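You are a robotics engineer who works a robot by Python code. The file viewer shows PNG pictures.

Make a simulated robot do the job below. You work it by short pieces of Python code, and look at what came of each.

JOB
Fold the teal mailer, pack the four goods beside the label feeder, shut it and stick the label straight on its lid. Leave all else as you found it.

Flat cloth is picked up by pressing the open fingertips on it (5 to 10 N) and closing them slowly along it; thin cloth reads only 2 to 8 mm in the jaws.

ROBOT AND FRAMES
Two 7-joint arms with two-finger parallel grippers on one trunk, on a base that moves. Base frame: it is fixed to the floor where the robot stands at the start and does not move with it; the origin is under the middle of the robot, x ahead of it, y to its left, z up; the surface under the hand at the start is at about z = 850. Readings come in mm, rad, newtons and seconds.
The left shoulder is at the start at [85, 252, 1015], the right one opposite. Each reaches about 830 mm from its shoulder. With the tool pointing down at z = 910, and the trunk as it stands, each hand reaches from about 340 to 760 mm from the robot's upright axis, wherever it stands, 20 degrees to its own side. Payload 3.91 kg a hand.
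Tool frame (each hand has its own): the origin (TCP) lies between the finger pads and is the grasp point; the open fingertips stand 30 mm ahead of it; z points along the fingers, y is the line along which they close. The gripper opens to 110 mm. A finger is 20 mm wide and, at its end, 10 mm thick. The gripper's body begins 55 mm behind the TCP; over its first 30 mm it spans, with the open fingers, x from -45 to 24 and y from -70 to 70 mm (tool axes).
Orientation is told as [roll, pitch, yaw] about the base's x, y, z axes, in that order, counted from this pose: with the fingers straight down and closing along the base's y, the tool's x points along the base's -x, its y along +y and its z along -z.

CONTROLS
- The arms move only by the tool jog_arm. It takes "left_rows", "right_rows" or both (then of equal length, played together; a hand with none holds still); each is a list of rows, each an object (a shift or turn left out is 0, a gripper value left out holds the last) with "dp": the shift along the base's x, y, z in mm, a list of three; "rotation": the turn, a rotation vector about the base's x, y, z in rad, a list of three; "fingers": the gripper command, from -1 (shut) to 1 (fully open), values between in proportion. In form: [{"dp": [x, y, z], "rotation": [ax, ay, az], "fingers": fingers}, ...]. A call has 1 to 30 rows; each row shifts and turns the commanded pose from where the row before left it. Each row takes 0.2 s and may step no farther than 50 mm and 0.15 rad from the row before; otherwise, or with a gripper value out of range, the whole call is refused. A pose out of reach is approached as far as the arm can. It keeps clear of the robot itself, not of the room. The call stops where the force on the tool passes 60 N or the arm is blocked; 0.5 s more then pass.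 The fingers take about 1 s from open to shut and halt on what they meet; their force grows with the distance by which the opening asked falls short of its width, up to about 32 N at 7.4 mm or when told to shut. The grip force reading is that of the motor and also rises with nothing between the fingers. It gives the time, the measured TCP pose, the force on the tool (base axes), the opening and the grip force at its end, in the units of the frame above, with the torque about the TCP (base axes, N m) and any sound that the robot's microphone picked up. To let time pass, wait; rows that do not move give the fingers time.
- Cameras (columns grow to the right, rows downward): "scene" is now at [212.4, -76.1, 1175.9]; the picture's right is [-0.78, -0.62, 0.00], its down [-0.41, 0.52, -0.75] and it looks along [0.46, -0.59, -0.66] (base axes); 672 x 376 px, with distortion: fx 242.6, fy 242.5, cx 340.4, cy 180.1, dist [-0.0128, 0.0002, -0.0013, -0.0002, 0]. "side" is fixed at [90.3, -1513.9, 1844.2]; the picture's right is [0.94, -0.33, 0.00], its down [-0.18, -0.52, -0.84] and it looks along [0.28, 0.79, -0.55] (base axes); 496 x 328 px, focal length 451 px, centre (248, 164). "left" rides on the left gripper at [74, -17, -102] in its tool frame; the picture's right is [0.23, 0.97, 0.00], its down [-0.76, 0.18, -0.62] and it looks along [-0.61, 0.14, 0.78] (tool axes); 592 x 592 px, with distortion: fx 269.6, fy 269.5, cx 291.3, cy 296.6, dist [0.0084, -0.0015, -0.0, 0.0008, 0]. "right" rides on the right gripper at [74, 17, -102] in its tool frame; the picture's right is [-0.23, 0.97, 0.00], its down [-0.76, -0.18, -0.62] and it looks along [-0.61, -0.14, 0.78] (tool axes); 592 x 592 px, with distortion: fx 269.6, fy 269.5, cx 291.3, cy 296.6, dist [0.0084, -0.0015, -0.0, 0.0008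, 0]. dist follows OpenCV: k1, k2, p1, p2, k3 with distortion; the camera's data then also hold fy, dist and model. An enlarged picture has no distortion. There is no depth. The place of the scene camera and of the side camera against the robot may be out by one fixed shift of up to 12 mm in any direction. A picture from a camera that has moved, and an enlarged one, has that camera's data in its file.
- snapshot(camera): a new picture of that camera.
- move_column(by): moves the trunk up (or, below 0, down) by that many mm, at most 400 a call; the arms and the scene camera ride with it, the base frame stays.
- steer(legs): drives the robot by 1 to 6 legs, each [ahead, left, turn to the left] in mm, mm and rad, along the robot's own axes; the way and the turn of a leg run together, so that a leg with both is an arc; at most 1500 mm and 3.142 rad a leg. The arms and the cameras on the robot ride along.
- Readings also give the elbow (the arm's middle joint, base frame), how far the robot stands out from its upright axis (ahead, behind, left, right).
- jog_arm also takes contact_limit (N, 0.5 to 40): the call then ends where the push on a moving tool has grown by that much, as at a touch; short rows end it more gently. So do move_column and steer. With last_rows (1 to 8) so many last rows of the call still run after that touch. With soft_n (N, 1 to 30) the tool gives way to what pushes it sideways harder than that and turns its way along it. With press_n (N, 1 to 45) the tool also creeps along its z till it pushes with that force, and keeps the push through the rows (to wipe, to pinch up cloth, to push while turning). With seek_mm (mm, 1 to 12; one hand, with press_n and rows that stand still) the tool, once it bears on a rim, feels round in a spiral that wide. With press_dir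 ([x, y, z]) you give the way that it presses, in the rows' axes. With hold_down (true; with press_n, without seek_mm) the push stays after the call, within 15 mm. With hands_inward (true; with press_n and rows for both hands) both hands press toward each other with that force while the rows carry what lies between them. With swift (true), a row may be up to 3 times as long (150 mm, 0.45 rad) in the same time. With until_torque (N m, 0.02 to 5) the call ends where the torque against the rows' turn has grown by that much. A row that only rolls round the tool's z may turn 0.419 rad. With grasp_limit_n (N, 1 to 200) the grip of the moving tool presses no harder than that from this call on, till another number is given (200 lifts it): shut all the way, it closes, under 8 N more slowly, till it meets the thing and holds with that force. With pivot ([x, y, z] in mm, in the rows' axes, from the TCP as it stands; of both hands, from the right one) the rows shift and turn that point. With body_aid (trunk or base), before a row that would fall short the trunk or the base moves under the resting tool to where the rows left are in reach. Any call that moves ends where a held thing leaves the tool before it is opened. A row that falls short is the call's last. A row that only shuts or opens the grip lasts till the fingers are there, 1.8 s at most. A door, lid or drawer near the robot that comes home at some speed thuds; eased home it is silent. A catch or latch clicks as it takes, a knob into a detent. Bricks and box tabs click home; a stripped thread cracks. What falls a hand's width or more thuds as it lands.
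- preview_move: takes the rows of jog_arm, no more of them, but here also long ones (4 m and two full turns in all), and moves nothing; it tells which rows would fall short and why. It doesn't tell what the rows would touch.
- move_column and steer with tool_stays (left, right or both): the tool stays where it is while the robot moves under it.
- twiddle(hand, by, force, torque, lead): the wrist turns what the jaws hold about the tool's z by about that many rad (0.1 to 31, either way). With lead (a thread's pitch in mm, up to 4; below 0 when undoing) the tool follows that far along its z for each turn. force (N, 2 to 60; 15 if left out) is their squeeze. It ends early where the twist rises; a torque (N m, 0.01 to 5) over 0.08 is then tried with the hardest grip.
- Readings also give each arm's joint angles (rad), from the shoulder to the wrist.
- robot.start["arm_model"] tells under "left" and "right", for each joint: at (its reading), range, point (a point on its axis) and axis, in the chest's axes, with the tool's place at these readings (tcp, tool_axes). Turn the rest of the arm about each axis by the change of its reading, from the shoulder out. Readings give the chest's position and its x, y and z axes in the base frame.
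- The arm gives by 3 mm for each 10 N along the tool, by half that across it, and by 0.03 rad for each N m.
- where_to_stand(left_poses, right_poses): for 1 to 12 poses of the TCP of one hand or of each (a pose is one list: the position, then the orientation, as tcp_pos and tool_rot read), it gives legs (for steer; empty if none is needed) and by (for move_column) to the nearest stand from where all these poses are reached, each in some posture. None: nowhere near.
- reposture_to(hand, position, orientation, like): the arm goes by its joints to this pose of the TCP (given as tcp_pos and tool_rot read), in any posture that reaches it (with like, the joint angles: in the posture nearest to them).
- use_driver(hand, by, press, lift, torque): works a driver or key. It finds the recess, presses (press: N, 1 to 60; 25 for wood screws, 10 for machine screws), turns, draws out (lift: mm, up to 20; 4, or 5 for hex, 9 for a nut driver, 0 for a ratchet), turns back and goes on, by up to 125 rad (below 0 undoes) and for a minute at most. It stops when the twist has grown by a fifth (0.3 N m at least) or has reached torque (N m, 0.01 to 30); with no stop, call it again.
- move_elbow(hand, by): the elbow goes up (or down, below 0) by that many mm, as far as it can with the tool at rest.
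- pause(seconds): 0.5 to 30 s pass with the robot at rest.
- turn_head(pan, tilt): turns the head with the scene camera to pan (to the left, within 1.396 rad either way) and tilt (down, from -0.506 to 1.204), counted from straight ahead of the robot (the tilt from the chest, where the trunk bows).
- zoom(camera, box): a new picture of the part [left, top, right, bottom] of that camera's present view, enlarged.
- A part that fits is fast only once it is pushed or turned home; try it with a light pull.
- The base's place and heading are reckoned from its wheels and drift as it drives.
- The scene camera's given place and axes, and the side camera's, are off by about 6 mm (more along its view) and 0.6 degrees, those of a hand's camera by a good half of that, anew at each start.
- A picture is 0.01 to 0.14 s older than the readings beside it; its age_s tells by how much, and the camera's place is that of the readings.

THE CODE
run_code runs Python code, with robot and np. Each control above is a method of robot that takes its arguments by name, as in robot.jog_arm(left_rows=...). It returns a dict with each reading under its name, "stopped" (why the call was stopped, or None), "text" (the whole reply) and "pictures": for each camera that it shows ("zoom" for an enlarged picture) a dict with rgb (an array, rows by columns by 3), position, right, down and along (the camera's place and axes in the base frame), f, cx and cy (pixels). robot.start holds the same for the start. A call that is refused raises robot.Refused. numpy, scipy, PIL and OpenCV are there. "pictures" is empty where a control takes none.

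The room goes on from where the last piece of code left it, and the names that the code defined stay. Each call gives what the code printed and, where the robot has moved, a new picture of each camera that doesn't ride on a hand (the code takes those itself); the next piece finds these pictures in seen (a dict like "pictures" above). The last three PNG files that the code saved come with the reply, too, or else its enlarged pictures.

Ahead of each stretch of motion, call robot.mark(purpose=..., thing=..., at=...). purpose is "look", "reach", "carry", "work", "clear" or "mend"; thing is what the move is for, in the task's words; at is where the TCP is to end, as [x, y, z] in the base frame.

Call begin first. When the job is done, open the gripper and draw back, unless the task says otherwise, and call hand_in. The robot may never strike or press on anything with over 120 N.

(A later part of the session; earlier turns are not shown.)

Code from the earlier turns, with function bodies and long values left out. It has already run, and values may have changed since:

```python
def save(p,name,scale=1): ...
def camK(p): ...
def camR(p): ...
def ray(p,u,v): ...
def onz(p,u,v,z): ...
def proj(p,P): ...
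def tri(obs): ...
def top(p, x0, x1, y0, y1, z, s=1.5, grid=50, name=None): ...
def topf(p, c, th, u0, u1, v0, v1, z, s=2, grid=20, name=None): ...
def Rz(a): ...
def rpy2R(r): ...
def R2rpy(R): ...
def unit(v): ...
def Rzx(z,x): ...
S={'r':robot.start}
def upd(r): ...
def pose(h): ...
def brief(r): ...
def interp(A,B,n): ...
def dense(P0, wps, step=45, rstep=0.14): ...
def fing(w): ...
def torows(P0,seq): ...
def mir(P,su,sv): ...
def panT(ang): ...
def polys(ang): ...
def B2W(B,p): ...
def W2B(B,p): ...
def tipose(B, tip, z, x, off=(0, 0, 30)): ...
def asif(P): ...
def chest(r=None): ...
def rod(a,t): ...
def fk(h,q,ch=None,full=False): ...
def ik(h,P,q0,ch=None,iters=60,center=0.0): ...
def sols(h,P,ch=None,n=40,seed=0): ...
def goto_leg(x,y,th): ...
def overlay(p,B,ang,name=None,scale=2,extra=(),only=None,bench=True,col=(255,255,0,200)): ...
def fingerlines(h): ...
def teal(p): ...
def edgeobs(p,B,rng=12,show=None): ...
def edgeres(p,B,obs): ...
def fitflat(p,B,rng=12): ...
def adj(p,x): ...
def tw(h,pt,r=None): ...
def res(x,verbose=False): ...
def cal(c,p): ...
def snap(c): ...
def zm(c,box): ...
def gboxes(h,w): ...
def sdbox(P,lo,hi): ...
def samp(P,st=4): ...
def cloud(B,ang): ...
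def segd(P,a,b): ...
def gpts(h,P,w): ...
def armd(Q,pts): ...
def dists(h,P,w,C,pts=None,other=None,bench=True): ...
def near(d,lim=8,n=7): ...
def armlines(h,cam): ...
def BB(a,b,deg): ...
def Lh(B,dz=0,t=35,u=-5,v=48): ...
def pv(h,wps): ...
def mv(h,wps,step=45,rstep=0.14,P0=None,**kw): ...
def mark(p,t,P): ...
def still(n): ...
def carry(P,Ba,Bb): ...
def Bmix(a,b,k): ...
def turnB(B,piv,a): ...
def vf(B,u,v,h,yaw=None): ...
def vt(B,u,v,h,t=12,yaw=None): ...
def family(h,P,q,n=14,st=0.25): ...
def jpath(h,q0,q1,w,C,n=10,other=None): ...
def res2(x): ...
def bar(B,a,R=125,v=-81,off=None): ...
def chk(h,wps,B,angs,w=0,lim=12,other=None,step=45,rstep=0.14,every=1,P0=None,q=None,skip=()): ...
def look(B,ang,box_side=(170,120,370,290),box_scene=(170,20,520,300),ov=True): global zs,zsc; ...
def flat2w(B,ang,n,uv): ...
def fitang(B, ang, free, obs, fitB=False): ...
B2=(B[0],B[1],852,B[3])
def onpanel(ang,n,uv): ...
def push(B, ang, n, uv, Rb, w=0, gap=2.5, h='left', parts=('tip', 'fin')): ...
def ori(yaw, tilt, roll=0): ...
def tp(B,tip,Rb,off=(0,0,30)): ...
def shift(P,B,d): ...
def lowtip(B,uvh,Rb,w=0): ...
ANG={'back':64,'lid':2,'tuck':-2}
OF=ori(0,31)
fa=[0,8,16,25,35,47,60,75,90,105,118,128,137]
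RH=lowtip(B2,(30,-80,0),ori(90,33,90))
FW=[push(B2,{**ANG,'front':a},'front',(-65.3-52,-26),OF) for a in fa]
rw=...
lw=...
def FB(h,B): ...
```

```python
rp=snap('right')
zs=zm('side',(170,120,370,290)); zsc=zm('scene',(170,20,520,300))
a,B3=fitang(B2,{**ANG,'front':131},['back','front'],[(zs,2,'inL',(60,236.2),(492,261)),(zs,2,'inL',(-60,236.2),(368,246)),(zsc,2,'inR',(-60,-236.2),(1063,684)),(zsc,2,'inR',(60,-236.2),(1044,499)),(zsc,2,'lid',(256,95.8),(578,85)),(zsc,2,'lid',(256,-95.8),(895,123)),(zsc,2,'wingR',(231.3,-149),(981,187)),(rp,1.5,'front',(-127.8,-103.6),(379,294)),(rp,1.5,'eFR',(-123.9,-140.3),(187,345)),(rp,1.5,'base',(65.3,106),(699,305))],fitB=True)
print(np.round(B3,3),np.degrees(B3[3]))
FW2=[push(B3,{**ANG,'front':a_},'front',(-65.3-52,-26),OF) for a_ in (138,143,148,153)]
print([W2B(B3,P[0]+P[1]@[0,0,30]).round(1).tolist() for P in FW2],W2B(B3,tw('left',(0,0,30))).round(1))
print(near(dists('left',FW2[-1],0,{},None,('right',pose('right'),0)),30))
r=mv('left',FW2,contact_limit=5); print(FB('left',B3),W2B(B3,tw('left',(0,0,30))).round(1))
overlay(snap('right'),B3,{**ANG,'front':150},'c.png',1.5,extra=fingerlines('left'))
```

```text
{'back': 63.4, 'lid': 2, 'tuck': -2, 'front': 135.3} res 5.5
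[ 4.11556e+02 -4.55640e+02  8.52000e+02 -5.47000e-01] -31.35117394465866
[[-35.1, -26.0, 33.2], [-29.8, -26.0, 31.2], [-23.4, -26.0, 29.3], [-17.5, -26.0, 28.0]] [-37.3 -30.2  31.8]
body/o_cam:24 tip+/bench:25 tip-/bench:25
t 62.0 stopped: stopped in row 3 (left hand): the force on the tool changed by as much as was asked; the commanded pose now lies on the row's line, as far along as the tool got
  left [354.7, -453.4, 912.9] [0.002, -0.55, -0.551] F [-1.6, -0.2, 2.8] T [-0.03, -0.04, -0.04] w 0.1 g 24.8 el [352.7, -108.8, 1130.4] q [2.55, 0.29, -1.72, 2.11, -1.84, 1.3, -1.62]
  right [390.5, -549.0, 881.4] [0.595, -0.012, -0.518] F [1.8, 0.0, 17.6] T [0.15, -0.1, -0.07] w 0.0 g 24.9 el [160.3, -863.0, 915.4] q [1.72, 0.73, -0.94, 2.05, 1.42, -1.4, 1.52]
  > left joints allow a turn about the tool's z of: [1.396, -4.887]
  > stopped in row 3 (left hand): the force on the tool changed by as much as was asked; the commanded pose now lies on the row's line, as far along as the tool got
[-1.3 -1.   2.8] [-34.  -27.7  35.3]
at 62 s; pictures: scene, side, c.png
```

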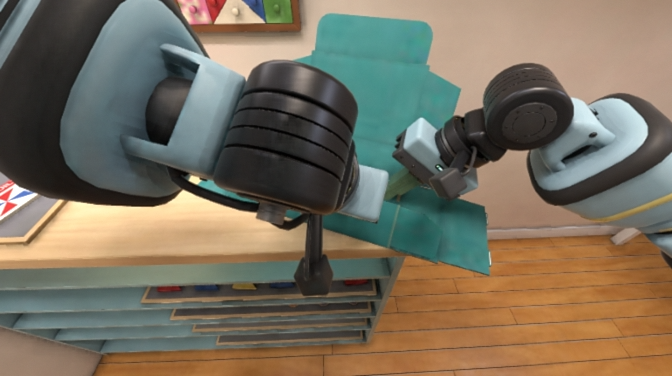

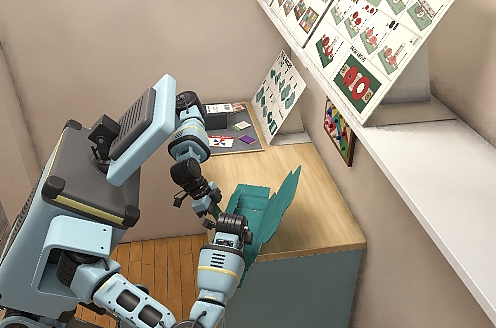

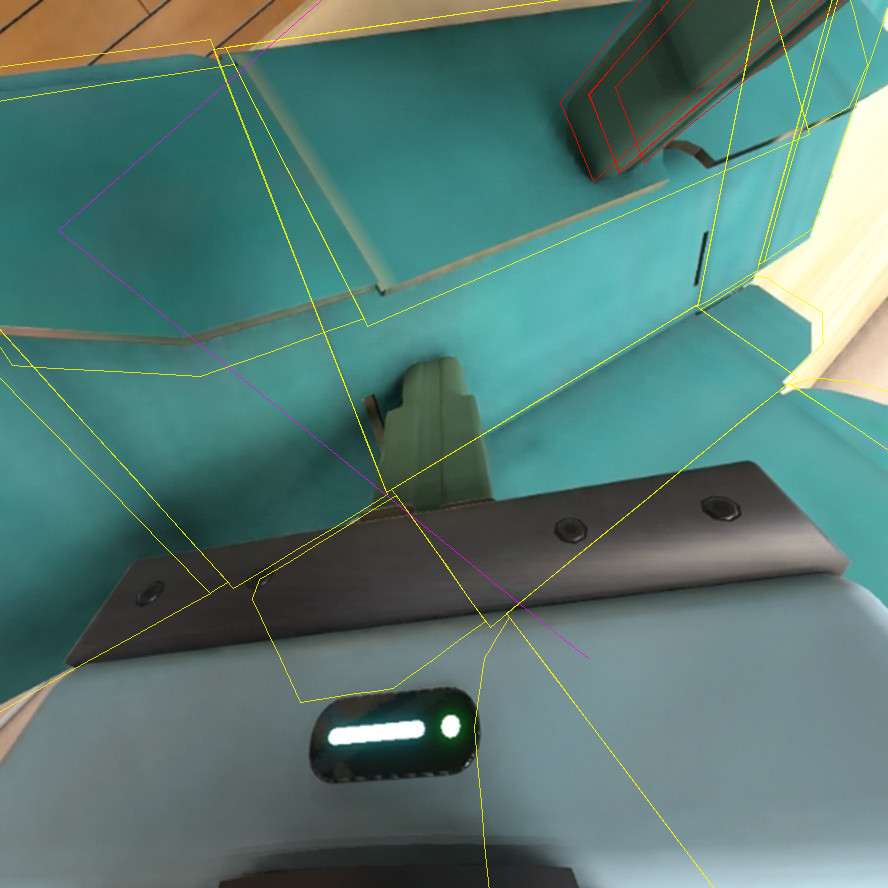

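```python
back=[push(B3,{**ANG,'front':a_},'front',(-65.3-53,v_),OF,gap=g_) for a_,v_,g_ in ((118,-26,4),(100,-22,5),(82,-10,6),(66,15,8))]
back.append(tp(B3,(-112,70,48),ori(-10,31)))
print(pv('left',back))
mark('clear','teal mailer front wall',back[-1])
r=mv('left',back)
rp=snap('right'); overlay(rp,B3,{**ANG,'front':72},'c.png',1.5); look(B3,{**ANG,'front':72})
```

```text
every row is in reach
t 64.3 stopped: None
  left [343.0, -326.9, 922.0] [-0.001, -0.541, -0.714] F [0.8, 0.2, -0.2] T [-0.04, -0.01, 0.01] w 0.1 g 24.7 el [314.8, 41.3, 1110.3] q [2.57, 0.76, -1.7, 2.43, -1.78, 1.23, -1.93]
  right [390.5, -548.9, 881.4] [0.595, -0.011, -0.516] F [0.1, -0.2, 18.2] T [0.11, -0.1, -0.04] w 0.0 g 24.5 el [158.0, -863.0, 915.7] q [1.72, 0.73, -0.94, 2.05, 1.42, -1.4, 1.52]
  > left joints allow a turn about the tool's z of: [1.047, -5.061]
at 64 s; pictures: scene, side, c.png, a.png, b.png
```

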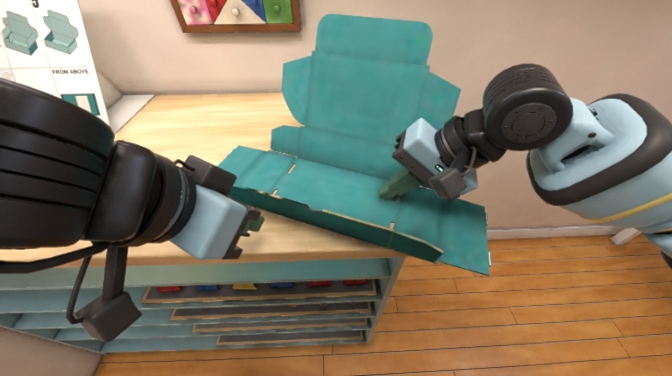

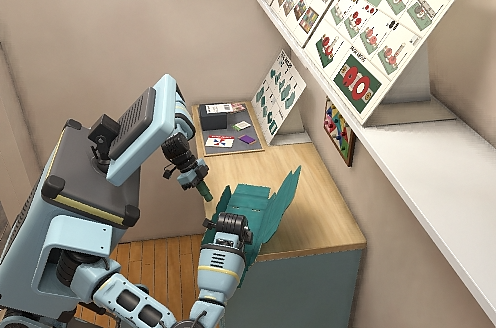

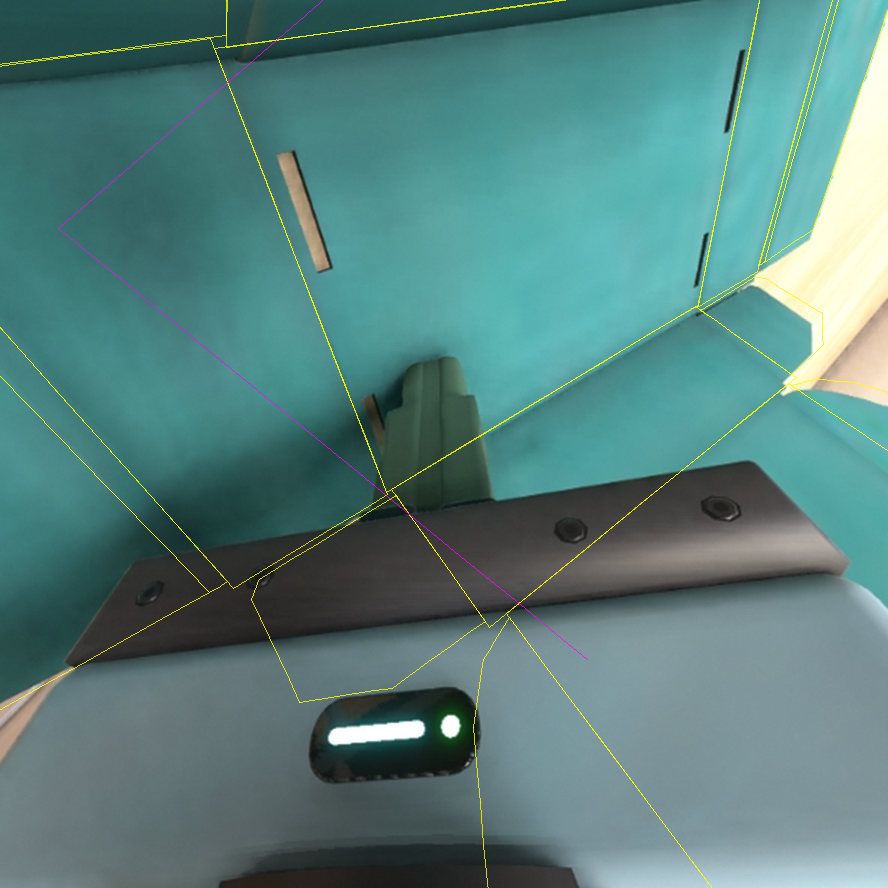

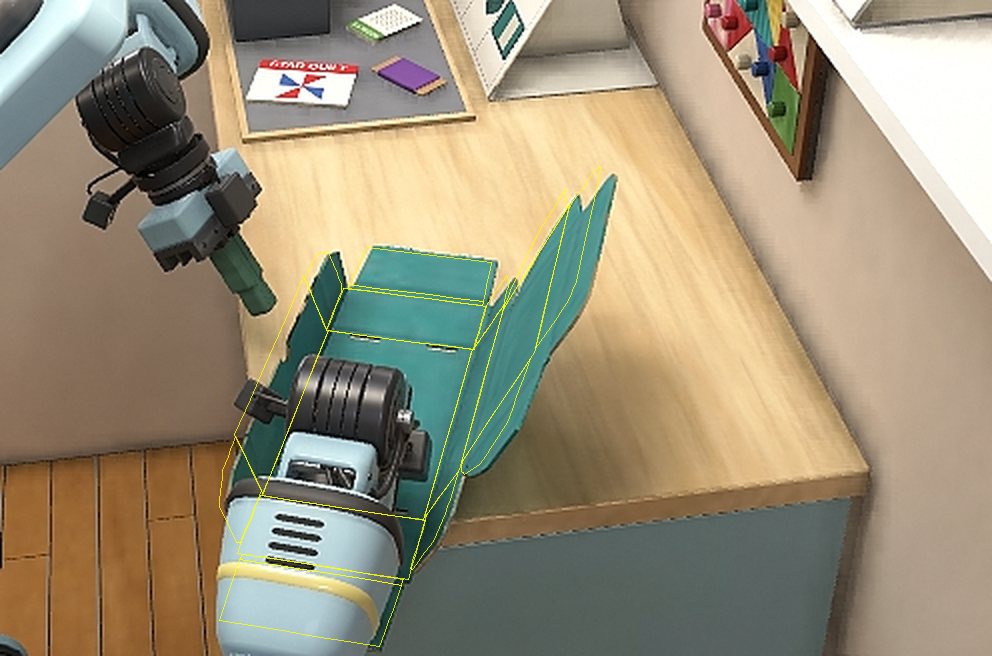

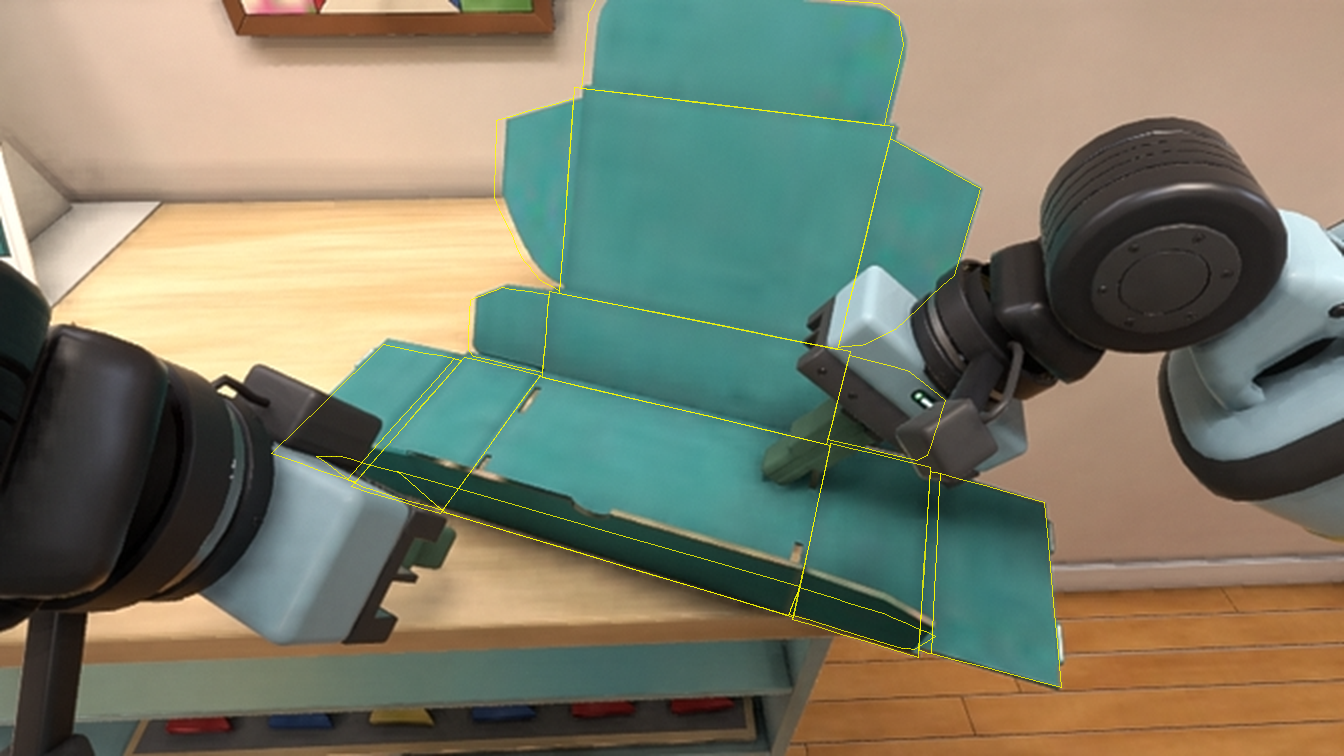

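```python
lp=snap('left')
ANG,B3=fitang(B3,{**ANG,'front':80},['back','front','lid'],[(zs,2,'inL',(60,236.2),(497,261)),(zs,2,'inL',(-60,236.2),(373,246)),(zsc,2,'inR',(-60,-236.2),(1061,687)),(zsc,2,'inR',(60,-236.2),(1045,502)),(zsc,2,'inL',(60,236.2),(390,339)),(zsc,2,'lid',(256,95.8),(582,86)),(zsc,2,'lid',(256,-95.8),(897,126)),(zsc,2,'wingR',(231.3,-149),(982,189)),(zsc,2,'wingL',(231.3,149),(506,120)),(zsc,2,'front',(-127.8,-103.6),(810,569)),(zsc,2,'front',(-127.8,103.6),(440,459)),(zsc,2,'eFR',(-110.3,-165.5),(933,623)),(zsc,2,'back',(128.2,103.6),(553,293)),(zsc,2,'back',(128.2,-103.6),(851,351)),(zs,2,'eFL',(-110.3,165.5),(329,254))],fitB=True)
print(np.round(B3,3),np.degrees(B3[3]))
overlay(lp,B3,ANG,'c.png',1.5,extra=fingerlines('left'))
# left ears
def earpath(B,ang,n,Rb,angs,walls,h,r=32,l=44):
    su=1 if n[1]=='B' else -1; sv=1 if n[2]=='L' else -1; wall='back' if su>0 else 'front'; out=[];aa=[]
    for i,(a,wl) in enumerate(zip(angs,walls)):
        A={**ang,n:a,wall:wl}; R=Rb[i] if isinstance(Rb,list) else Rb
        out.append(push(B,A,n,(su*(65.3+r),sv*(103.6+l)),R,h=h)); aa.append(A)
    return out,aa
ea=[0,15,35,55,75,95,112,126,138]
for nm,Rb in(('yaw-55 tilt40 roll0',ori(-55,40,0)),('yaw-90 tilt40 roll-90',ori(-90,40,-90)),('yaw-90 tilt45 roll180',ori(-90,45,180)),('yaw-30 tilt20',ori(-30,20,-30))):
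    W,aa=earpath(B3,ANG,'eFL',Rb,ea,[80,88,88,86,83,80,77,75,74],'left')
    print(nm,Rb[:,0].round(2),pv('left',W)); _=chk('left',W,B3,aa,other=('right',pose('right'),0),lim=10,P0=W[0],q=ik('left',W[0],S['r']['left_joint angles'])[0],skip=('tip+/eFL','tip-/eFL'))
```

```text
{'back': 65.1, 'lid': -1.8, 'tuck': -2, 'front': 78.0} res 32.2
[ 4.13453e+02 -4.57645e+02  8.52000e+02 -5.55000e-01] -31.782495943074238
yaw-55 tilt40 roll0 [-0.44  0.63 -0.64] left hand would fall short: row 1, 2, 3, 4, 5, 6, 7, 8, 9 (row 1: joint 7 at its end (1 is at the shoulder); short by 34.0 mm and 0.279 rad; another posture of the arm reaches the last pose; with body_aid the robot looks for a place from which the rows are in reach)
1 [-86. 149.  25.] q [2.9, 0.9, -2.5, 2.3, -1.6, 0.4, -3.0] ERR106 fin+/eFL:6
2 [-69. 148.  26.] q [2.9, 0.8, -2.5, 2.3, -1.6, 0.3, -3.0] ERR109 
3 [-55. 143.  26.] q [2.9, 0.7, -2.5, 2.2, -1.6, 0.3, -3.0] ERR109 
4 [-37. 137.  28.] q [2.9, 0.8, -2.5, 2.2, -1.6, 0.3, -3.0] ERR119 
5 [-25. 129.  30.] q [2.9, 0.9, -2.5, 2.1, -1.6, 0.5, -3.0] ERR235 
6 [-24. 114.  33.] q [2.9, 1.0, -2.3, 2.1, -1.6, 0.6, -3.0] ERR218 
7 [-28. 101.  34.] q [2.9, 1.1, -2.3, 2.2, -1.6, 0.7, -3.0] ERR280 fin-/eFL:8
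8 [-33.  89.  36.] q [2.9, 1.1, -2.3, 2.2, -1.5, 0.8, -3.0] ERR297 fin-/eFL:5
9 [-36.  77.  40.] q [2.4, 1.1, -1.7, 2.2, -1.6, 0.9, -3.0] ERR241 fin-/eFL:3
yaw-90 tilt40 roll-90 [-1. -0. -0.] every row is in reach
1 [-86. 151.  28.] q [2.3, 0.9, -1.7, 1.7, -0.8, 1.3, -2.8]  fin+/eFL:4 fin-/eFL:4
2 [-68. 152.  28.] q [2.3, 0.9, -1.7, 1.7, -0.8, 1.3, -2.8]  fin-/eFL:7 fin+/eFL:8
3 [-53. 148.  27.] q [2.3, 0.8, -1.7, 1.6, -0.8, 1.3, -2.8]  fin-/eFL:9
4 [-43. 138.  29.] q [2.3, 0.8, -1.7, 1.6, -0.8, 1.3, -2.8]  
5 [-36. 125.  31.] q [2.3, 0.7, -1.7, 1.6, -0.8, 1.3, -2.8]  
6 [-23. 110.  33.] q [2.3, 0.7, -1.7, 1.5, -0.8, 1.3, -2.8]  
7 [-22.  97.  35.] q [2.3, 0.7, -1.7, 1.5, -0.8, 1.3, -2.7]  
8 [-28.  87.  35.] q [2.3, 0.7, -1.7, 1.6, -0.8, 1.2, -2.7]  
9 [-34.  79.  34.] q [2.3, 0.7, -1.7, 1.6, -0.8, 1.2, -2.7]  
yaw-90 tilt45 roll180 [ 0.   -0.71  0.71] every row is in reach
1 [-86. 151.  27.] q [2.3, 0.9, -1.7, 1.7, -0.7, 1.3, -1.3]  fin-/eFL:3
2 [-67. 152.  27.] q [2.3, 0.9, -1.7, 1.6, -0.7, 1.3, -1.3]  fin-/eFL:4
3 [-53. 148.  26.] q [2.3, 0.8, -1.7, 1.6, -0.7, 1.3, -1.3]  fin-/eFL:9
4 [-42. 138.  27.] q [2.3, 0.8, -1.7, 1.5, -0.7, 1.3, -1.3]  
5 [-35. 125.  30.] q [2.3, 0.7, -1.7, 1.5, -0.7, 1.3, -1.3]  
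6 [-24. 110.  32.] q [2.3, 0.7, -1.7, 1.5, -0.7, 1.2, -1.3]  
7 [-23.  97.  34.] q [2.3, 0.7, -1.7, 1.5, -0.7, 1.2, -1.3]  
8 [-29.  87.  34.] q [2.3, 0.7, -1.7, 1.6, -0.7, 1.2, -1.2]  
9 [-35.  80.  33.] q [2.3, 0.7, -1.7, 1.6, -0.7, 1.2, -1.2]  
yaw-30 tilt20 [-0.95 -0.03 -0.3 ] every row is in reach
1 [-83. 147.  28.] q [2.5, 0.9, -1.7, 2.1, -1.5, 1.2, -2.3]  fin-/eFL:5 fin+/eFL:6
2 [-67. 154.  28.] q [2.5, 0.9, -1.7, 2.0, -1.4, 1.2, -2.3]  fin-/eFL:8
3 [-53. 150.  28.] q [2.5, 0.8, -1.7, 2.0, -1.4, 1.2, -2.3]  fin-/eFL:6
4 [-43. 140.  30.] q [2.5, 0.8, -1.7, 2.0, -1.4, 1.2, -2.3]  fin-/eFL:5
5 [-35. 127.  33.] q [2.5, 0.7, -1.7, 1.9, -1.4, 1.2, -2.3]  fin-/eFL:3
6 [-22. 113.  39.] q [2.5, 0.7, -1.7, 1.9, -1.4, 1.2, -2.3]  fin-/eFL:2
7 [-22. 100.  42.] q [2.5, 0.6, -1.7, 1.9, -1.4, 1.2, -2.3]  fin-/eFL:2
8 [-28.  89.  42.] q [2.5, 0.6, -1.7, 1.9, -1.4, 1.2, -2.2]  fin-/eFL:2
9 [-34.  82.  41.] q [2.5, 0.6, -1.7, 2.0, -1.4, 1.2, -2.2]  fin-/eFL:2
at 64 s; pictures: scene, side, c.png
```

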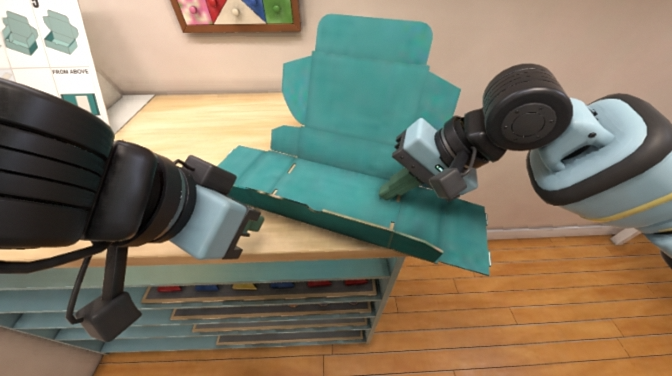

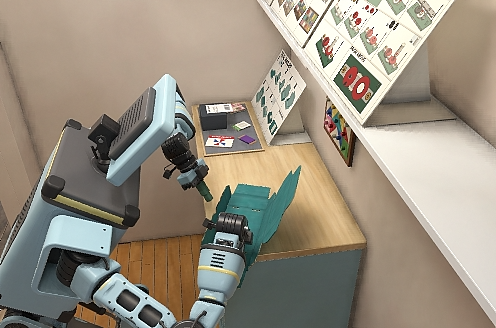

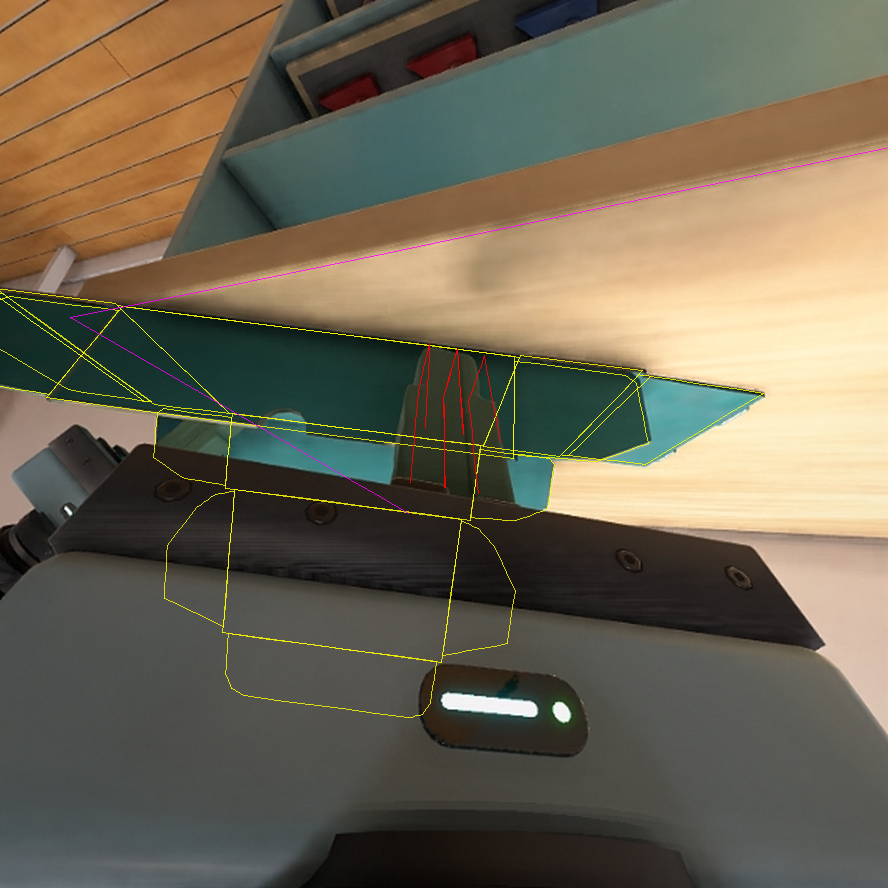

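```python
ANG.update(back=64.5,lid=0,front=78,tuck=-2)
OE=ori(-90,40,-90)
WF,aF=earpath(B3,ANG,'eFL',OE,ea,[79,88,89,87,84,80,76,74,72],'left')
WB,aB=earpath(B3,{**ANG,'eFL':76},'eBL',OE,ea,[66,74,76,74,71,67,63,60,58],'left')
pre=[tp(B3,(-112,120,40),ori(-45,30,-45)),shift(WF[0],B3,(-14,0,2))]
ret=[shift(WF[5],B3,(0,5,0)),tp(B3,(-20,145,36),OE),tp(B3,(55,192,36),OE),tp(B3,(100,190,26),OE),shift(WB[0],B3,(10,0,-2))]
print(pv('left',pre+WF+ret+WB))
A1={**ANG,'eFL':76}
_=chk('left',pre+WF+ret+WB,B3,[ANG]*2+aF+[{**ANG,'eFL':90},A1,A1,A1,A1]+aB,other=('right',pose('right'),0),lim=12)
```

```text
left hand would fall short: row 15, 16, 17 (row 15: joint 7 at its end (1 is at the shoulder); short by 35.0 mm and 0.0 rad; another posture of the arm reaches the last pose; with body_aid the robot looks for a place from which the rows are in reach)
1 [-113.   88.   42.] q [2.5, 0.9, -1.7, 2.4, -1.7, 1.1, -2.0]  
2 [-113.  104.   41.] q [2.5, 0.9, -1.7, 2.3, -1.5, 1.1, -2.2]  
3 [-112.  120.   40.] q [2.5, 1.0, -1.7, 2.2, -1.4, 1.1, -2.3]  
4 [-109.  128.   37.] q [2.4, 1.0, -1.7, 2.1, -1.2, 1.1, -2.4]  
5 [-106.  135.   34.] q [2.4, 1.0, -1.7, 2.0, -1.1, 1.1, -2.6]  
6 [-104.  143.   31.] q [2.3, 1.0, -1.6, 1.9, -1.0, 1.2, -2.7]  
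7 [-101.  151.   29.] q [2.3, 0.9, -1.6, 1.8, -0.9, 1.3, -2.8]  
8 [-87. 151.  27.] q [2.3, 0.9, -1.6, 1.7, -0.9, 1.3, -2.8]  tip-/eFL:2 tip+/eFL:3 fin+/eFL:3 fin-/eFL:3
9 [-68. 152.  28.] q [2.3, 0.9, -1.6, 1.7, -0.8, 1.3, -2.8]  tip-/eFL:3 tip+/eFL:5 fin-/eFL:7 fin+/eFL:8
10 [-53. 148.  27.] q [2.3, 0.8, -1.6, 1.6, -0.8, 1.3, -2.8]  tip-/eFL:2 tip+/eFL:7 fin-/eFL:9
11 [-43. 138.  28.] q [2.3, 0.8, -1.6, 1.6, -0.8, 1.3, -2.8]  tip-/eFL:2 tip+/eFL:9 fin-/eFL:12
12 [-36. 125.  30.] q [2.3, 0.7, -1.6, 1.6, -0.8, 1.3, -2.8]  tip-/eFL:2 tip+/eFL:10
13 [-23. 110.  33.] q [2.3, 0.7, -1.6, 1.5, -0.8, 1.3, -2.8]  tip-/eFL:2 tip+/eFL:9
14 [-23.  97.  35.] q [2.3, 0.7, -1.6, 1.5, -0.8, 1.3, -2.7]  tip-/eFL:2 tip+/eFL:9
15 [-28.  87.  35.] q [2.3, 0.7, -1.6, 1.6, -0.9, 1.2, -2.7]  tip-/eFL:2 tip+/eFL:8
16 [-35.  79.  35.] q [2.3, 0.7, -1.6, 1.6, -0.9, 1.2, -2.7]  tip-/eFL:2 tip+/eFL:6
17 [-23. 115.  33.] q [2.3, 0.7, -1.6, 1.5, -0.8, 1.3, -2.8]  tip-/eFL:3 tip+/eFL:11
18 [-20. 145.  36.] q [2.3, 0.7, -1.6, 1.5, -0.8, 1.4, -2.8]  
19 [ 17. 168.  36.] q [2.3, 0.6, -1.6, 1.2, -0.8, 1.5, -3.0]  
20 [ 55. 192.  36.] q [2.0, 0.4, -1.1, 0.9, -1.3, 1.8, -3.0]  
21 [ 77. 191.  31.] q [1.9, 0.2, -0.5, 0.7, -1.8, 2.0, -3.0] ERR52 
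22 [100. 190.  26.] q [1.9, 0.2, -0.5, 0.7, -1.8, 1.9, -3.0] ERR64 
23 [107. 153.  19.] q [1.9, 0.2, -0.6, 0.6, -1.8, 1.9, -3.0] ERR80 fin-/eBL:9 tip-/eBL:11
24 [ 97. 153.  21.] q [1.9, 0.2, -0.6, 0.7, -1.8, 1.9, -3.0] ERR53 tip-/eBL:2 fin-/eBL:3 fin+/eBL:5 tip+/eBL:5
25 [ 77. 153.  27.] q [1.9, 0.2, -0.6, 0.8, -1.7, 1.9, -2.9]  tip-/eBL:2 fin-/eBL:5 tip+/eBL:6 fin+/eBL:7
26 [ 61. 148.  31.] q [1.8, 0.2, -0.5, 1.0, -1.7, 2.0, -2.9]  tip-/eBL:2 fin-/eBL:7 tip+/eBL:8
27 [ 51. 138.  35.] q [1.8, 0.2, -0.5, 1.1, -1.7, 2.0, -2.8]  tip-/eBL:2 tip+/eBL:9 fin-/eBL:9
28 [ 45. 125.  38.] q [1.8, 0.2, -0.5, 1.1, -1.7, 2.0, -2.7]  tip-/eBL:2 tip+/eBL:10
29 [ 33. 110.  41.] q [1.7, 0.2, -0.5, 1.2, -1.7, 2.0, -2.7]  tip-/eBL:2 elb/bench:6 tip+/eBL:9
30 [33. 96. 42.] q [1.7, 0.2, -0.5, 1.3, -1.7, 2.0, -2.6]  tip-/eBL:2 elb/bench:3 tip+/eBL:8
31 [39. 86. 41.] q [1.8, 0.2, -0.5, 1.2, -1.7, 1.9, -2.6]  tip-/eBL:3 elb/bench:4 tip+/eBL:7
32 [45. 78. 39.] q [1.8, 0.2, -0.5, 1.2, -1.7, 1.9, -2.6]  tip-/eBL:3 tip+/eBL:5 elb/bench:6
at 64 s; pictures: scene, side
```

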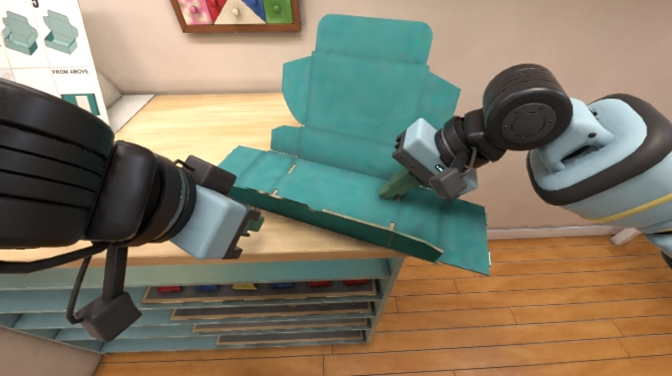

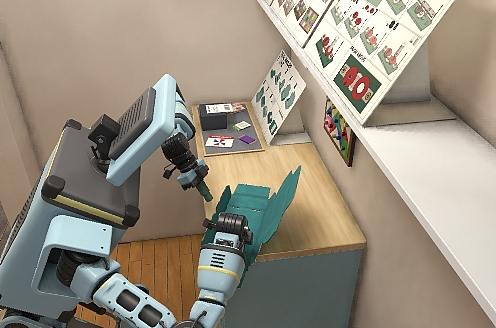

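```python
OE=ori(-90,42,-120)
WF,aF=earpath(B3,ANG,'eFL',OE,ea,[79,88,89,87,84,80,76,74,72],'left')
WB,aB=earpath(B3,{**ANG,'eFL':76},'eBL',OE,ea,[66,74,76,74,71,67,63,60,58],'left')
pre=[tp(B3,(-112,120,40),ori(-45,30,-58)),shift(WF[0],B3,(-14,0,2))]
ret=[shift(WF[5],B3,(0,5,0)),tp(B3,(-20,145,36),OE),tp(B3,(55,192,36),OE),tp(B3,(100,190,26),OE),shift(WB[0],B3,(10,0,-2))]
print(pv('left',pre+WF+ret+WB))
_=chk('left',pre+WF+ret+WB,B3,[ANG]*2+aF+[{**ANG,'eFL':90},A1,A1,A1,A1]+aB,other=('right',pose('right'),0),lim=14,skip=('tip',))
```

```text
left hand would fall short: row 15 (row 15: the arm is stretched; short by 6.0 mm and 0.0 rad; another posture of the arm reaches the last pose; with body_aid the robot looks for a place from which the rows are in reach)
1 [-113.   81.   43.] q [2.5, 0.8, -1.7, 2.4, -1.7, 1.2, -2.0]  
2 [-113.   91.   42.] q [2.5, 0.9, -1.7, 2.4, -1.6, 1.1, -2.0]  
3 [-113.  101.   41.] q [2.5, 0.9, -1.7, 2.3, -1.6, 1.1, -2.0]  
4 [-112.  110.   40.] q [2.5, 1.0, -1.7, 2.3, -1.5, 1.1, -2.0]  
5 [-112.  120.   40.] q [2.5, 1.0, -1.7, 2.2, -1.4, 1.1, -2.1]  
6 [-111.  126.   37.] q [2.4, 1.0, -1.7, 2.2, -1.3, 1.1, -2.1]  
7 [-109.  132.   35.] q [2.4, 1.0, -1.7, 2.1, -1.1, 1.1, -2.2]  
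8 [-108.  138.   33.] q [2.4, 1.0, -1.7, 2.0, -1.0, 1.2, -2.2]  
9 [-106.  144.   32.] q [2.3, 1.0, -1.6, 1.9, -0.9, 1.2, -2.3]  
10 [-104.  150.   30.] q [2.3, 1.0, -1.6, 1.8, -0.8, 1.3, -2.3]  fin-/eFL:13
11 [-90. 150.  28.] q [2.3, 0.9, -1.6, 1.7, -0.8, 1.3, -2.3]  fin-/eFL:4 fin+/eFL:8
12 [-71. 149.  30.] q [2.3, 0.9, -1.6, 1.7, -0.8, 1.3, -2.3]  fin-/eFL:6 fin+/eFL:12
13 [-56. 144.  30.] q [2.3, 0.8, -1.6, 1.6, -0.8, 1.3, -2.3]  fin-/eFL:9
14 [-43. 134.  31.] q [2.3, 0.8, -1.6, 1.6, -0.8, 1.3, -2.3]  fin-/eFL:12
15 [-26. 126.  29.] q [2.3, 0.7, -1.6, 1.5, -0.8, 1.3, -2.3]  fin-/eFL:14
16 [-23. 112.  31.] q [2.3, 0.7, -1.6, 1.5, -0.8, 1.3, -2.3]  
17 [-28.  99.  33.] q [2.3, 0.7, -1.6, 1.6, -0.8, 1.2, -2.2]  
18 [-32.  87.  35.] q [2.3, 0.7, -1.6, 1.6, -0.8, 1.2, -2.2]  
19 [-35.  75.  38.] q [2.3, 0.7, -1.6, 1.6, -0.8, 1.2, -2.2]  
20 [-23. 117.  31.] q [2.3, 0.7, -1.6, 1.5, -0.8, 1.3, -2.3]  
21 [-20. 145.  36.] q [2.3, 0.7, -1.6, 1.4, -0.8, 1.4, -2.3]  
22 [ 17. 168.  36.] q [2.3, 0.6, -1.6, 1.2, -0.8, 1.5, -2.5]  
23 [ 55. 192.  36.] q [2.3, 0.4, -1.6, 0.8, -0.8, 1.6, -2.6]  
24 [ 77. 191.  31.] q [2.2, 0.3, -1.6, 0.6, -0.8, 1.7, -2.7]  
25 [100. 190.  26.] q [2.2, 0.1, -1.6, 0.1, -0.8, 1.8, -2.8] ERR7 
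26 [110. 147.  23.] q [2.2, 0.0, -1.6, 0.2, -0.8, 1.8, -2.8]  body/wingL:9 fin+/eBL:10
27 [100. 147.  25.] q [2.2, -0.0, -1.6, 0.1, -0.8, 1.8, -2.8] ERR9 fin+/eBL:2 fin-/eBL:6 body/wingL:12
28 [ 78. 147.  33.] q [2.2, -0.0, -1.4, 0.1, -1.0, 1.9, -2.8] ERR34 fin+/eBL:3 fin-/eBL:6 body/wingL:14
29 [ 58. 147.  31.] q [2.2, -0.0, -1.1, 0.1, -1.3, 1.9, -2.8] ERR56 fin+/eBL:9 fin-/eBL:9
30 [ 46. 140.  32.] q [2.2, -0.0, -0.7, 0.1, -1.8, 1.9, -2.8] ERR72 fin-/eBL:11
31 [ 40. 127.  35.] q [2.2, -0.1, -0.2, 0.1, -2.2, 1.9, -2.8] ERR83 fin-/eBL:14
32 [ 40. 112.  38.] q [2.2, -0.1, 0.2, 0.1, -2.6, 1.9, -2.8] ERR88 
33 [38. 95. 42.] q [2.2, -0.1, 0.4, 0.1, -2.8, 1.9, -2.8] ERR96 
34 [37. 83. 44.] q [2.2, -0.1, 0.4, 0.1, -2.8, 1.9, -2.8] ERR101 
35 [43. 75. 42.] q [2.2, -0.2, 0.4, 0.1, -2.8, 1.9, -2.7] ERR97
at 64 s; pictures: scene, side
```

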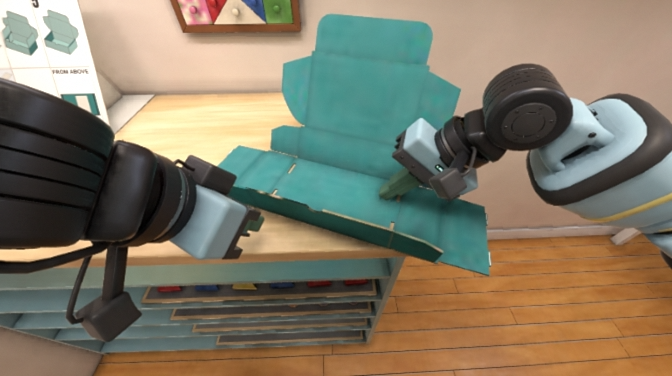

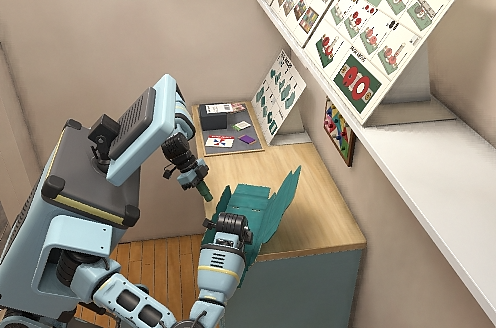

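```python
OE=ori(-75,45,-100); print(OE[:,0].round(2))
WF,aF=earpath(B3,ANG,'eFL',OE,ea,[79,88,89,87,84,80,76,74,72],'left')
WB,aB=earpath(B3,{**ANG,'eFL':76},'eBL',OE,ea,[66,74,76,74,71,67,63,60,58],'left',l=46)
pre=[tp(B3,(-112,120,40),ori(-40,32,-48)),shift(WF[0],B3,(-14,0,2))]
ret=[shift(WF[5],B3,(0,5,0)),tp(B3,(-20,145,36),OE),tp(B3,(55,190,34),OE),tp(B3,(103,188,24),OE),shift(WB[0],B3,(7,0,-2))]
print(pv('left',pre+WF+ret+WB))
_=chk('left',pre+WF+ret+WB,B3,[ANG]*2+aF+[{**ANG,'eFL':90},A1,A1,A1,A1]+aB,other=('right',pose('right'),0),lim=14,skip=())
```

```text
[-0.92 -0.37  0.12]
every row is in reach
1 [-113.   84.   43.] q [2.5, 0.8, -1.7, 2.4, -1.7, 1.2, -2.0]  
2 [-113.   96.   42.] q [2.5, 0.9, -1.7, 2.4, -1.6, 1.1, -2.0]  
3 [-113.  108.   41.] q [2.5, 1.0, -1.7, 2.3, -1.6, 1.1, -2.1]  
4 [-112.  120.   40.] q [2.5, 1.0, -1.7, 2.3, -1.5, 1.0, -2.1]  
5 [-110.  126.   37.] q [2.4, 1.1, -1.7, 2.2, -1.3, 1.0, -2.2]  
6 [-108.  132.   34.] q [2.4, 1.1, -1.7, 2.1, -1.2, 1.0, -2.2]  
7 [-105.  137.   32.] q [2.3, 1.1, -1.6, 2.1, -1.1, 1.0, -2.3]  
8 [-103.  143.   30.] q [2.3, 1.1, -1.6, 2.0, -1.0, 1.1, -2.4]  
9 [-100.  149.   28.] q [2.3, 1.1, -1.6, 1.9, -0.9, 1.1, -2.4]  
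10 [-86. 149.  26.] q [2.3, 1.0, -1.6, 1.9, -0.9, 1.1, -2.4]  tip-/eFL:2 fin-/eFL:5 tip+/eFL:7 fin+/eFL:9
11 [-70. 149.  27.] q [2.3, 1.0, -1.6, 1.8, -0.9, 1.1, -2.4]  tip-/eFL:2 tip+/eFL:7 fin-/eFL:9
12 [-55. 143.  27.] q [2.3, 0.9, -1.6, 1.8, -0.9, 1.1, -2.4]  tip-/eFL:2 tip+/eFL:9 fin-/eFL:13
13 [-43. 134.  28.] q [2.3, 0.9, -1.6, 1.7, -0.9, 1.1, -2.4]  tip-/eFL:2 tip+/eFL:9
14 [-25. 126.  29.] q [2.3, 0.8, -1.6, 1.7, -0.9, 1.1, -2.4]  tip-/eFL:2 tip+/eFL:9
15 [-22. 112.  32.] q [2.3, 0.8, -1.6, 1.7, -0.9, 1.1, -2.4]  tip-/eFL:2 tip+/eFL:8
16 [-26.  99.  34.] q [2.3, 0.8, -1.6, 1.7, -0.9, 1.0, -2.3]  tip-/eFL:2 tip+/eFL:7
17 [-31.  88.  35.] q [2.3, 0.8, -1.6, 1.8, -0.9, 1.0, -2.3]  tip-/eFL:3 tip+/eFL:4
18 [-36.  77.  38.] q [2.3, 0.8, -1.6, 1.8, -0.9, 1.0, -2.3]  tip-/eFL:3 tip+/eFL:3 fin-/eFL:14
19 [-22. 117.  32.] q [2.3, 0.8, -1.6, 1.7, -0.9, 1.1, -2.4]  tip-/eFL:4 tip+/eFL:9
20 [-20. 145.  36.] q [2.3, 0.8, -1.6, 1.6, -0.9, 1.1, -2.5]  
21 [ 18. 167.  35.] q [2.2, 0.7, -1.6, 1.4, -0.8, 1.2, -2.6]  
22 [ 55. 190.  34.] q [2.2, 0.6, -1.6, 1.1, -0.8, 1.3, -2.7]  
23 [ 79. 189.  29.] q [2.2, 0.5, -1.6, 1.0, -0.8, 1.4, -2.7]  
24 [103. 188.  24.] q [2.2, 0.4, -1.6, 0.8, -0.8, 1.4, -2.8]  
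25 [108. 152.  21.] q [2.2, 0.4, -1.6, 0.9, -0.8, 1.3, -2.7]  fin+/eBL:8 fin-/eBL:8 tip+/eBL:9 tip-/eBL:9
26 [101. 152.  23.] q [2.2, 0.4, -1.6, 0.9, -0.8, 1.3, -2.7]  fin+/eBL:2 fin-/eBL:3 tip+/eBL:3 tip-/eBL:3
27 [ 77. 154.  30.] q [2.2, 0.5, -1.6, 1.1, -0.8, 1.3, -2.6]  tip-/eBL:2 tip+/eBL:3 fin-/eBL:4 fin+/eBL:4
28 [ 57. 151.  31.] q [2.2, 0.6, -1.6, 1.2, -0.8, 1.2, -2.6]  tip-/eBL:2 tip+/eBL:5 fin-/eBL:6 fin+/eBL:10
29 [ 46. 141.  33.] q [2.2, 0.6, -1.6, 1.3, -0.8, 1.2, -2.5]  tip-/eBL:3 tip+/eBL:7 fin-/eBL:10
30 [ 40. 127.  37.] q [2.3, 0.6, -1.6, 1.4, -0.8, 1.2, -2.5]  tip-/eBL:3 tip+/eBL:8 fin-/eBL:13
31 [ 41. 111.  40.] q [2.3, 0.6, -1.6, 1.4, -0.8, 1.1, -2.5]  tip-/eBL:2 tip+/eBL:8
32 [39. 95. 42.] q [2.3, 0.6, -1.6, 1.4, -0.8, 1.1, -2.4]  tip-/eBL:2 tip+/eBL:8
33 [37. 82. 42.] q [2.3, 0.6, -1.6, 1.5, -0.9, 1.1, -2.4]  tip-/eBL:3 tip+/eBL:7
34 [43. 73. 40.] q [2.3, 0.6, -1.6, 1.5, -0.9, 1.1, -2.4]  tip-/eBL:3 tip+/eBL:6
at 64 s; pictures: scene, side
```

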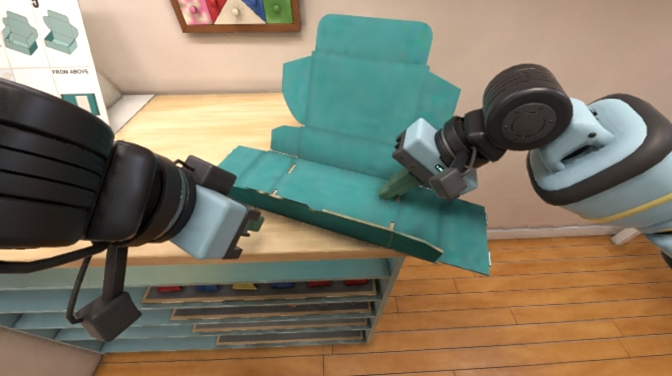

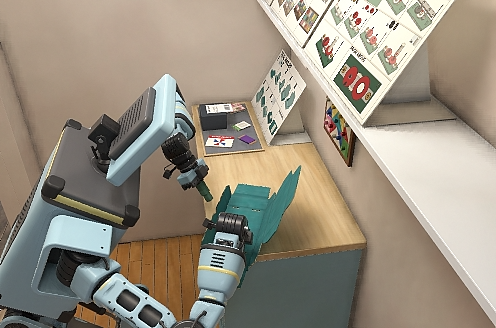

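```python
mark('work','teal mailer front left ear',WF[-1])
r=upd(robot.jog_arm(right_rows=still(2),press_n=26,press_dir=[0,0,-1],hold_down=True))
r=mv('left',pre+WF); print(FB('left',B3))
zs_a=zm('scene',(150,90,350,240)); overlay(zs_a,B3,aF[-1],'c.png',2,bench=False); rp_a=snap('right')
r=mv('left',ret[:3])
zsc=zm('scene',(150,90,350,240)); overlay(zsc,B3,{**ANG,'eFL':70},'b.png',2,bench=False)
zs=zm('side',(205,160,305,226)); overlay(zs,B3,{**ANG,'eFL':70},'a.png',2,bench=False)
```

```text
t 69.0 stopped: None
  left [430.5, -353.3, 913.9] [-0.783, 0.119, -0.177] F [0.8, 0.0, 0.3] T [0.0, -0.01, 0.02] w 0.1 g 24.6 el [320.9, 45.4, 1044.3] q [2.3, 0.79, -1.64, 1.8, -0.91, 1.0, -2.27]
  right [389.5, -547.8, 880.1] [0.601, -0.013, -0.517] F [0.6, -1.1, 25.9] T [0.18, -0.1, -0.01] w 0.0 g 24.8 el [156.7, -863.4, 914.7] q [1.72, 0.74, -0.94, 2.05, 1.42, -1.39, 1.51]
  > left joints allow a turn about the tool's z of: [0.873, -5.934]
[0.7 0.4 0.3]
t 70.3 stopped: None
  left [565.1, -302.7, 908.1] [-0.778, 0.129, -0.172] F [0.1, -0.7, -0.3] T [0.04, 0.01, -0.01] w 0.1 g 24.6 el [349.6, -3.7, 1027.6] q [2.21, 0.62, -1.56, 1.14, -0.82, 1.33, -2.65]
  right [389.5, -547.8, 880.2] [0.601, -0.013, -0.517] F [0.3, -0.9, 25.5] T [0.14, -0.16, -0.01] w 0.0 g 24.9 el [158.7, -863.9, 917.0] q [1.71, 0.74, -0.94, 2.05, 1.41, -1.39, 1.51]
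  > left joints allow a turn about the tool's z of: [0.349, -6.109]
at 70 s; pictures: scene, side, c.png, b.png, a.png
```

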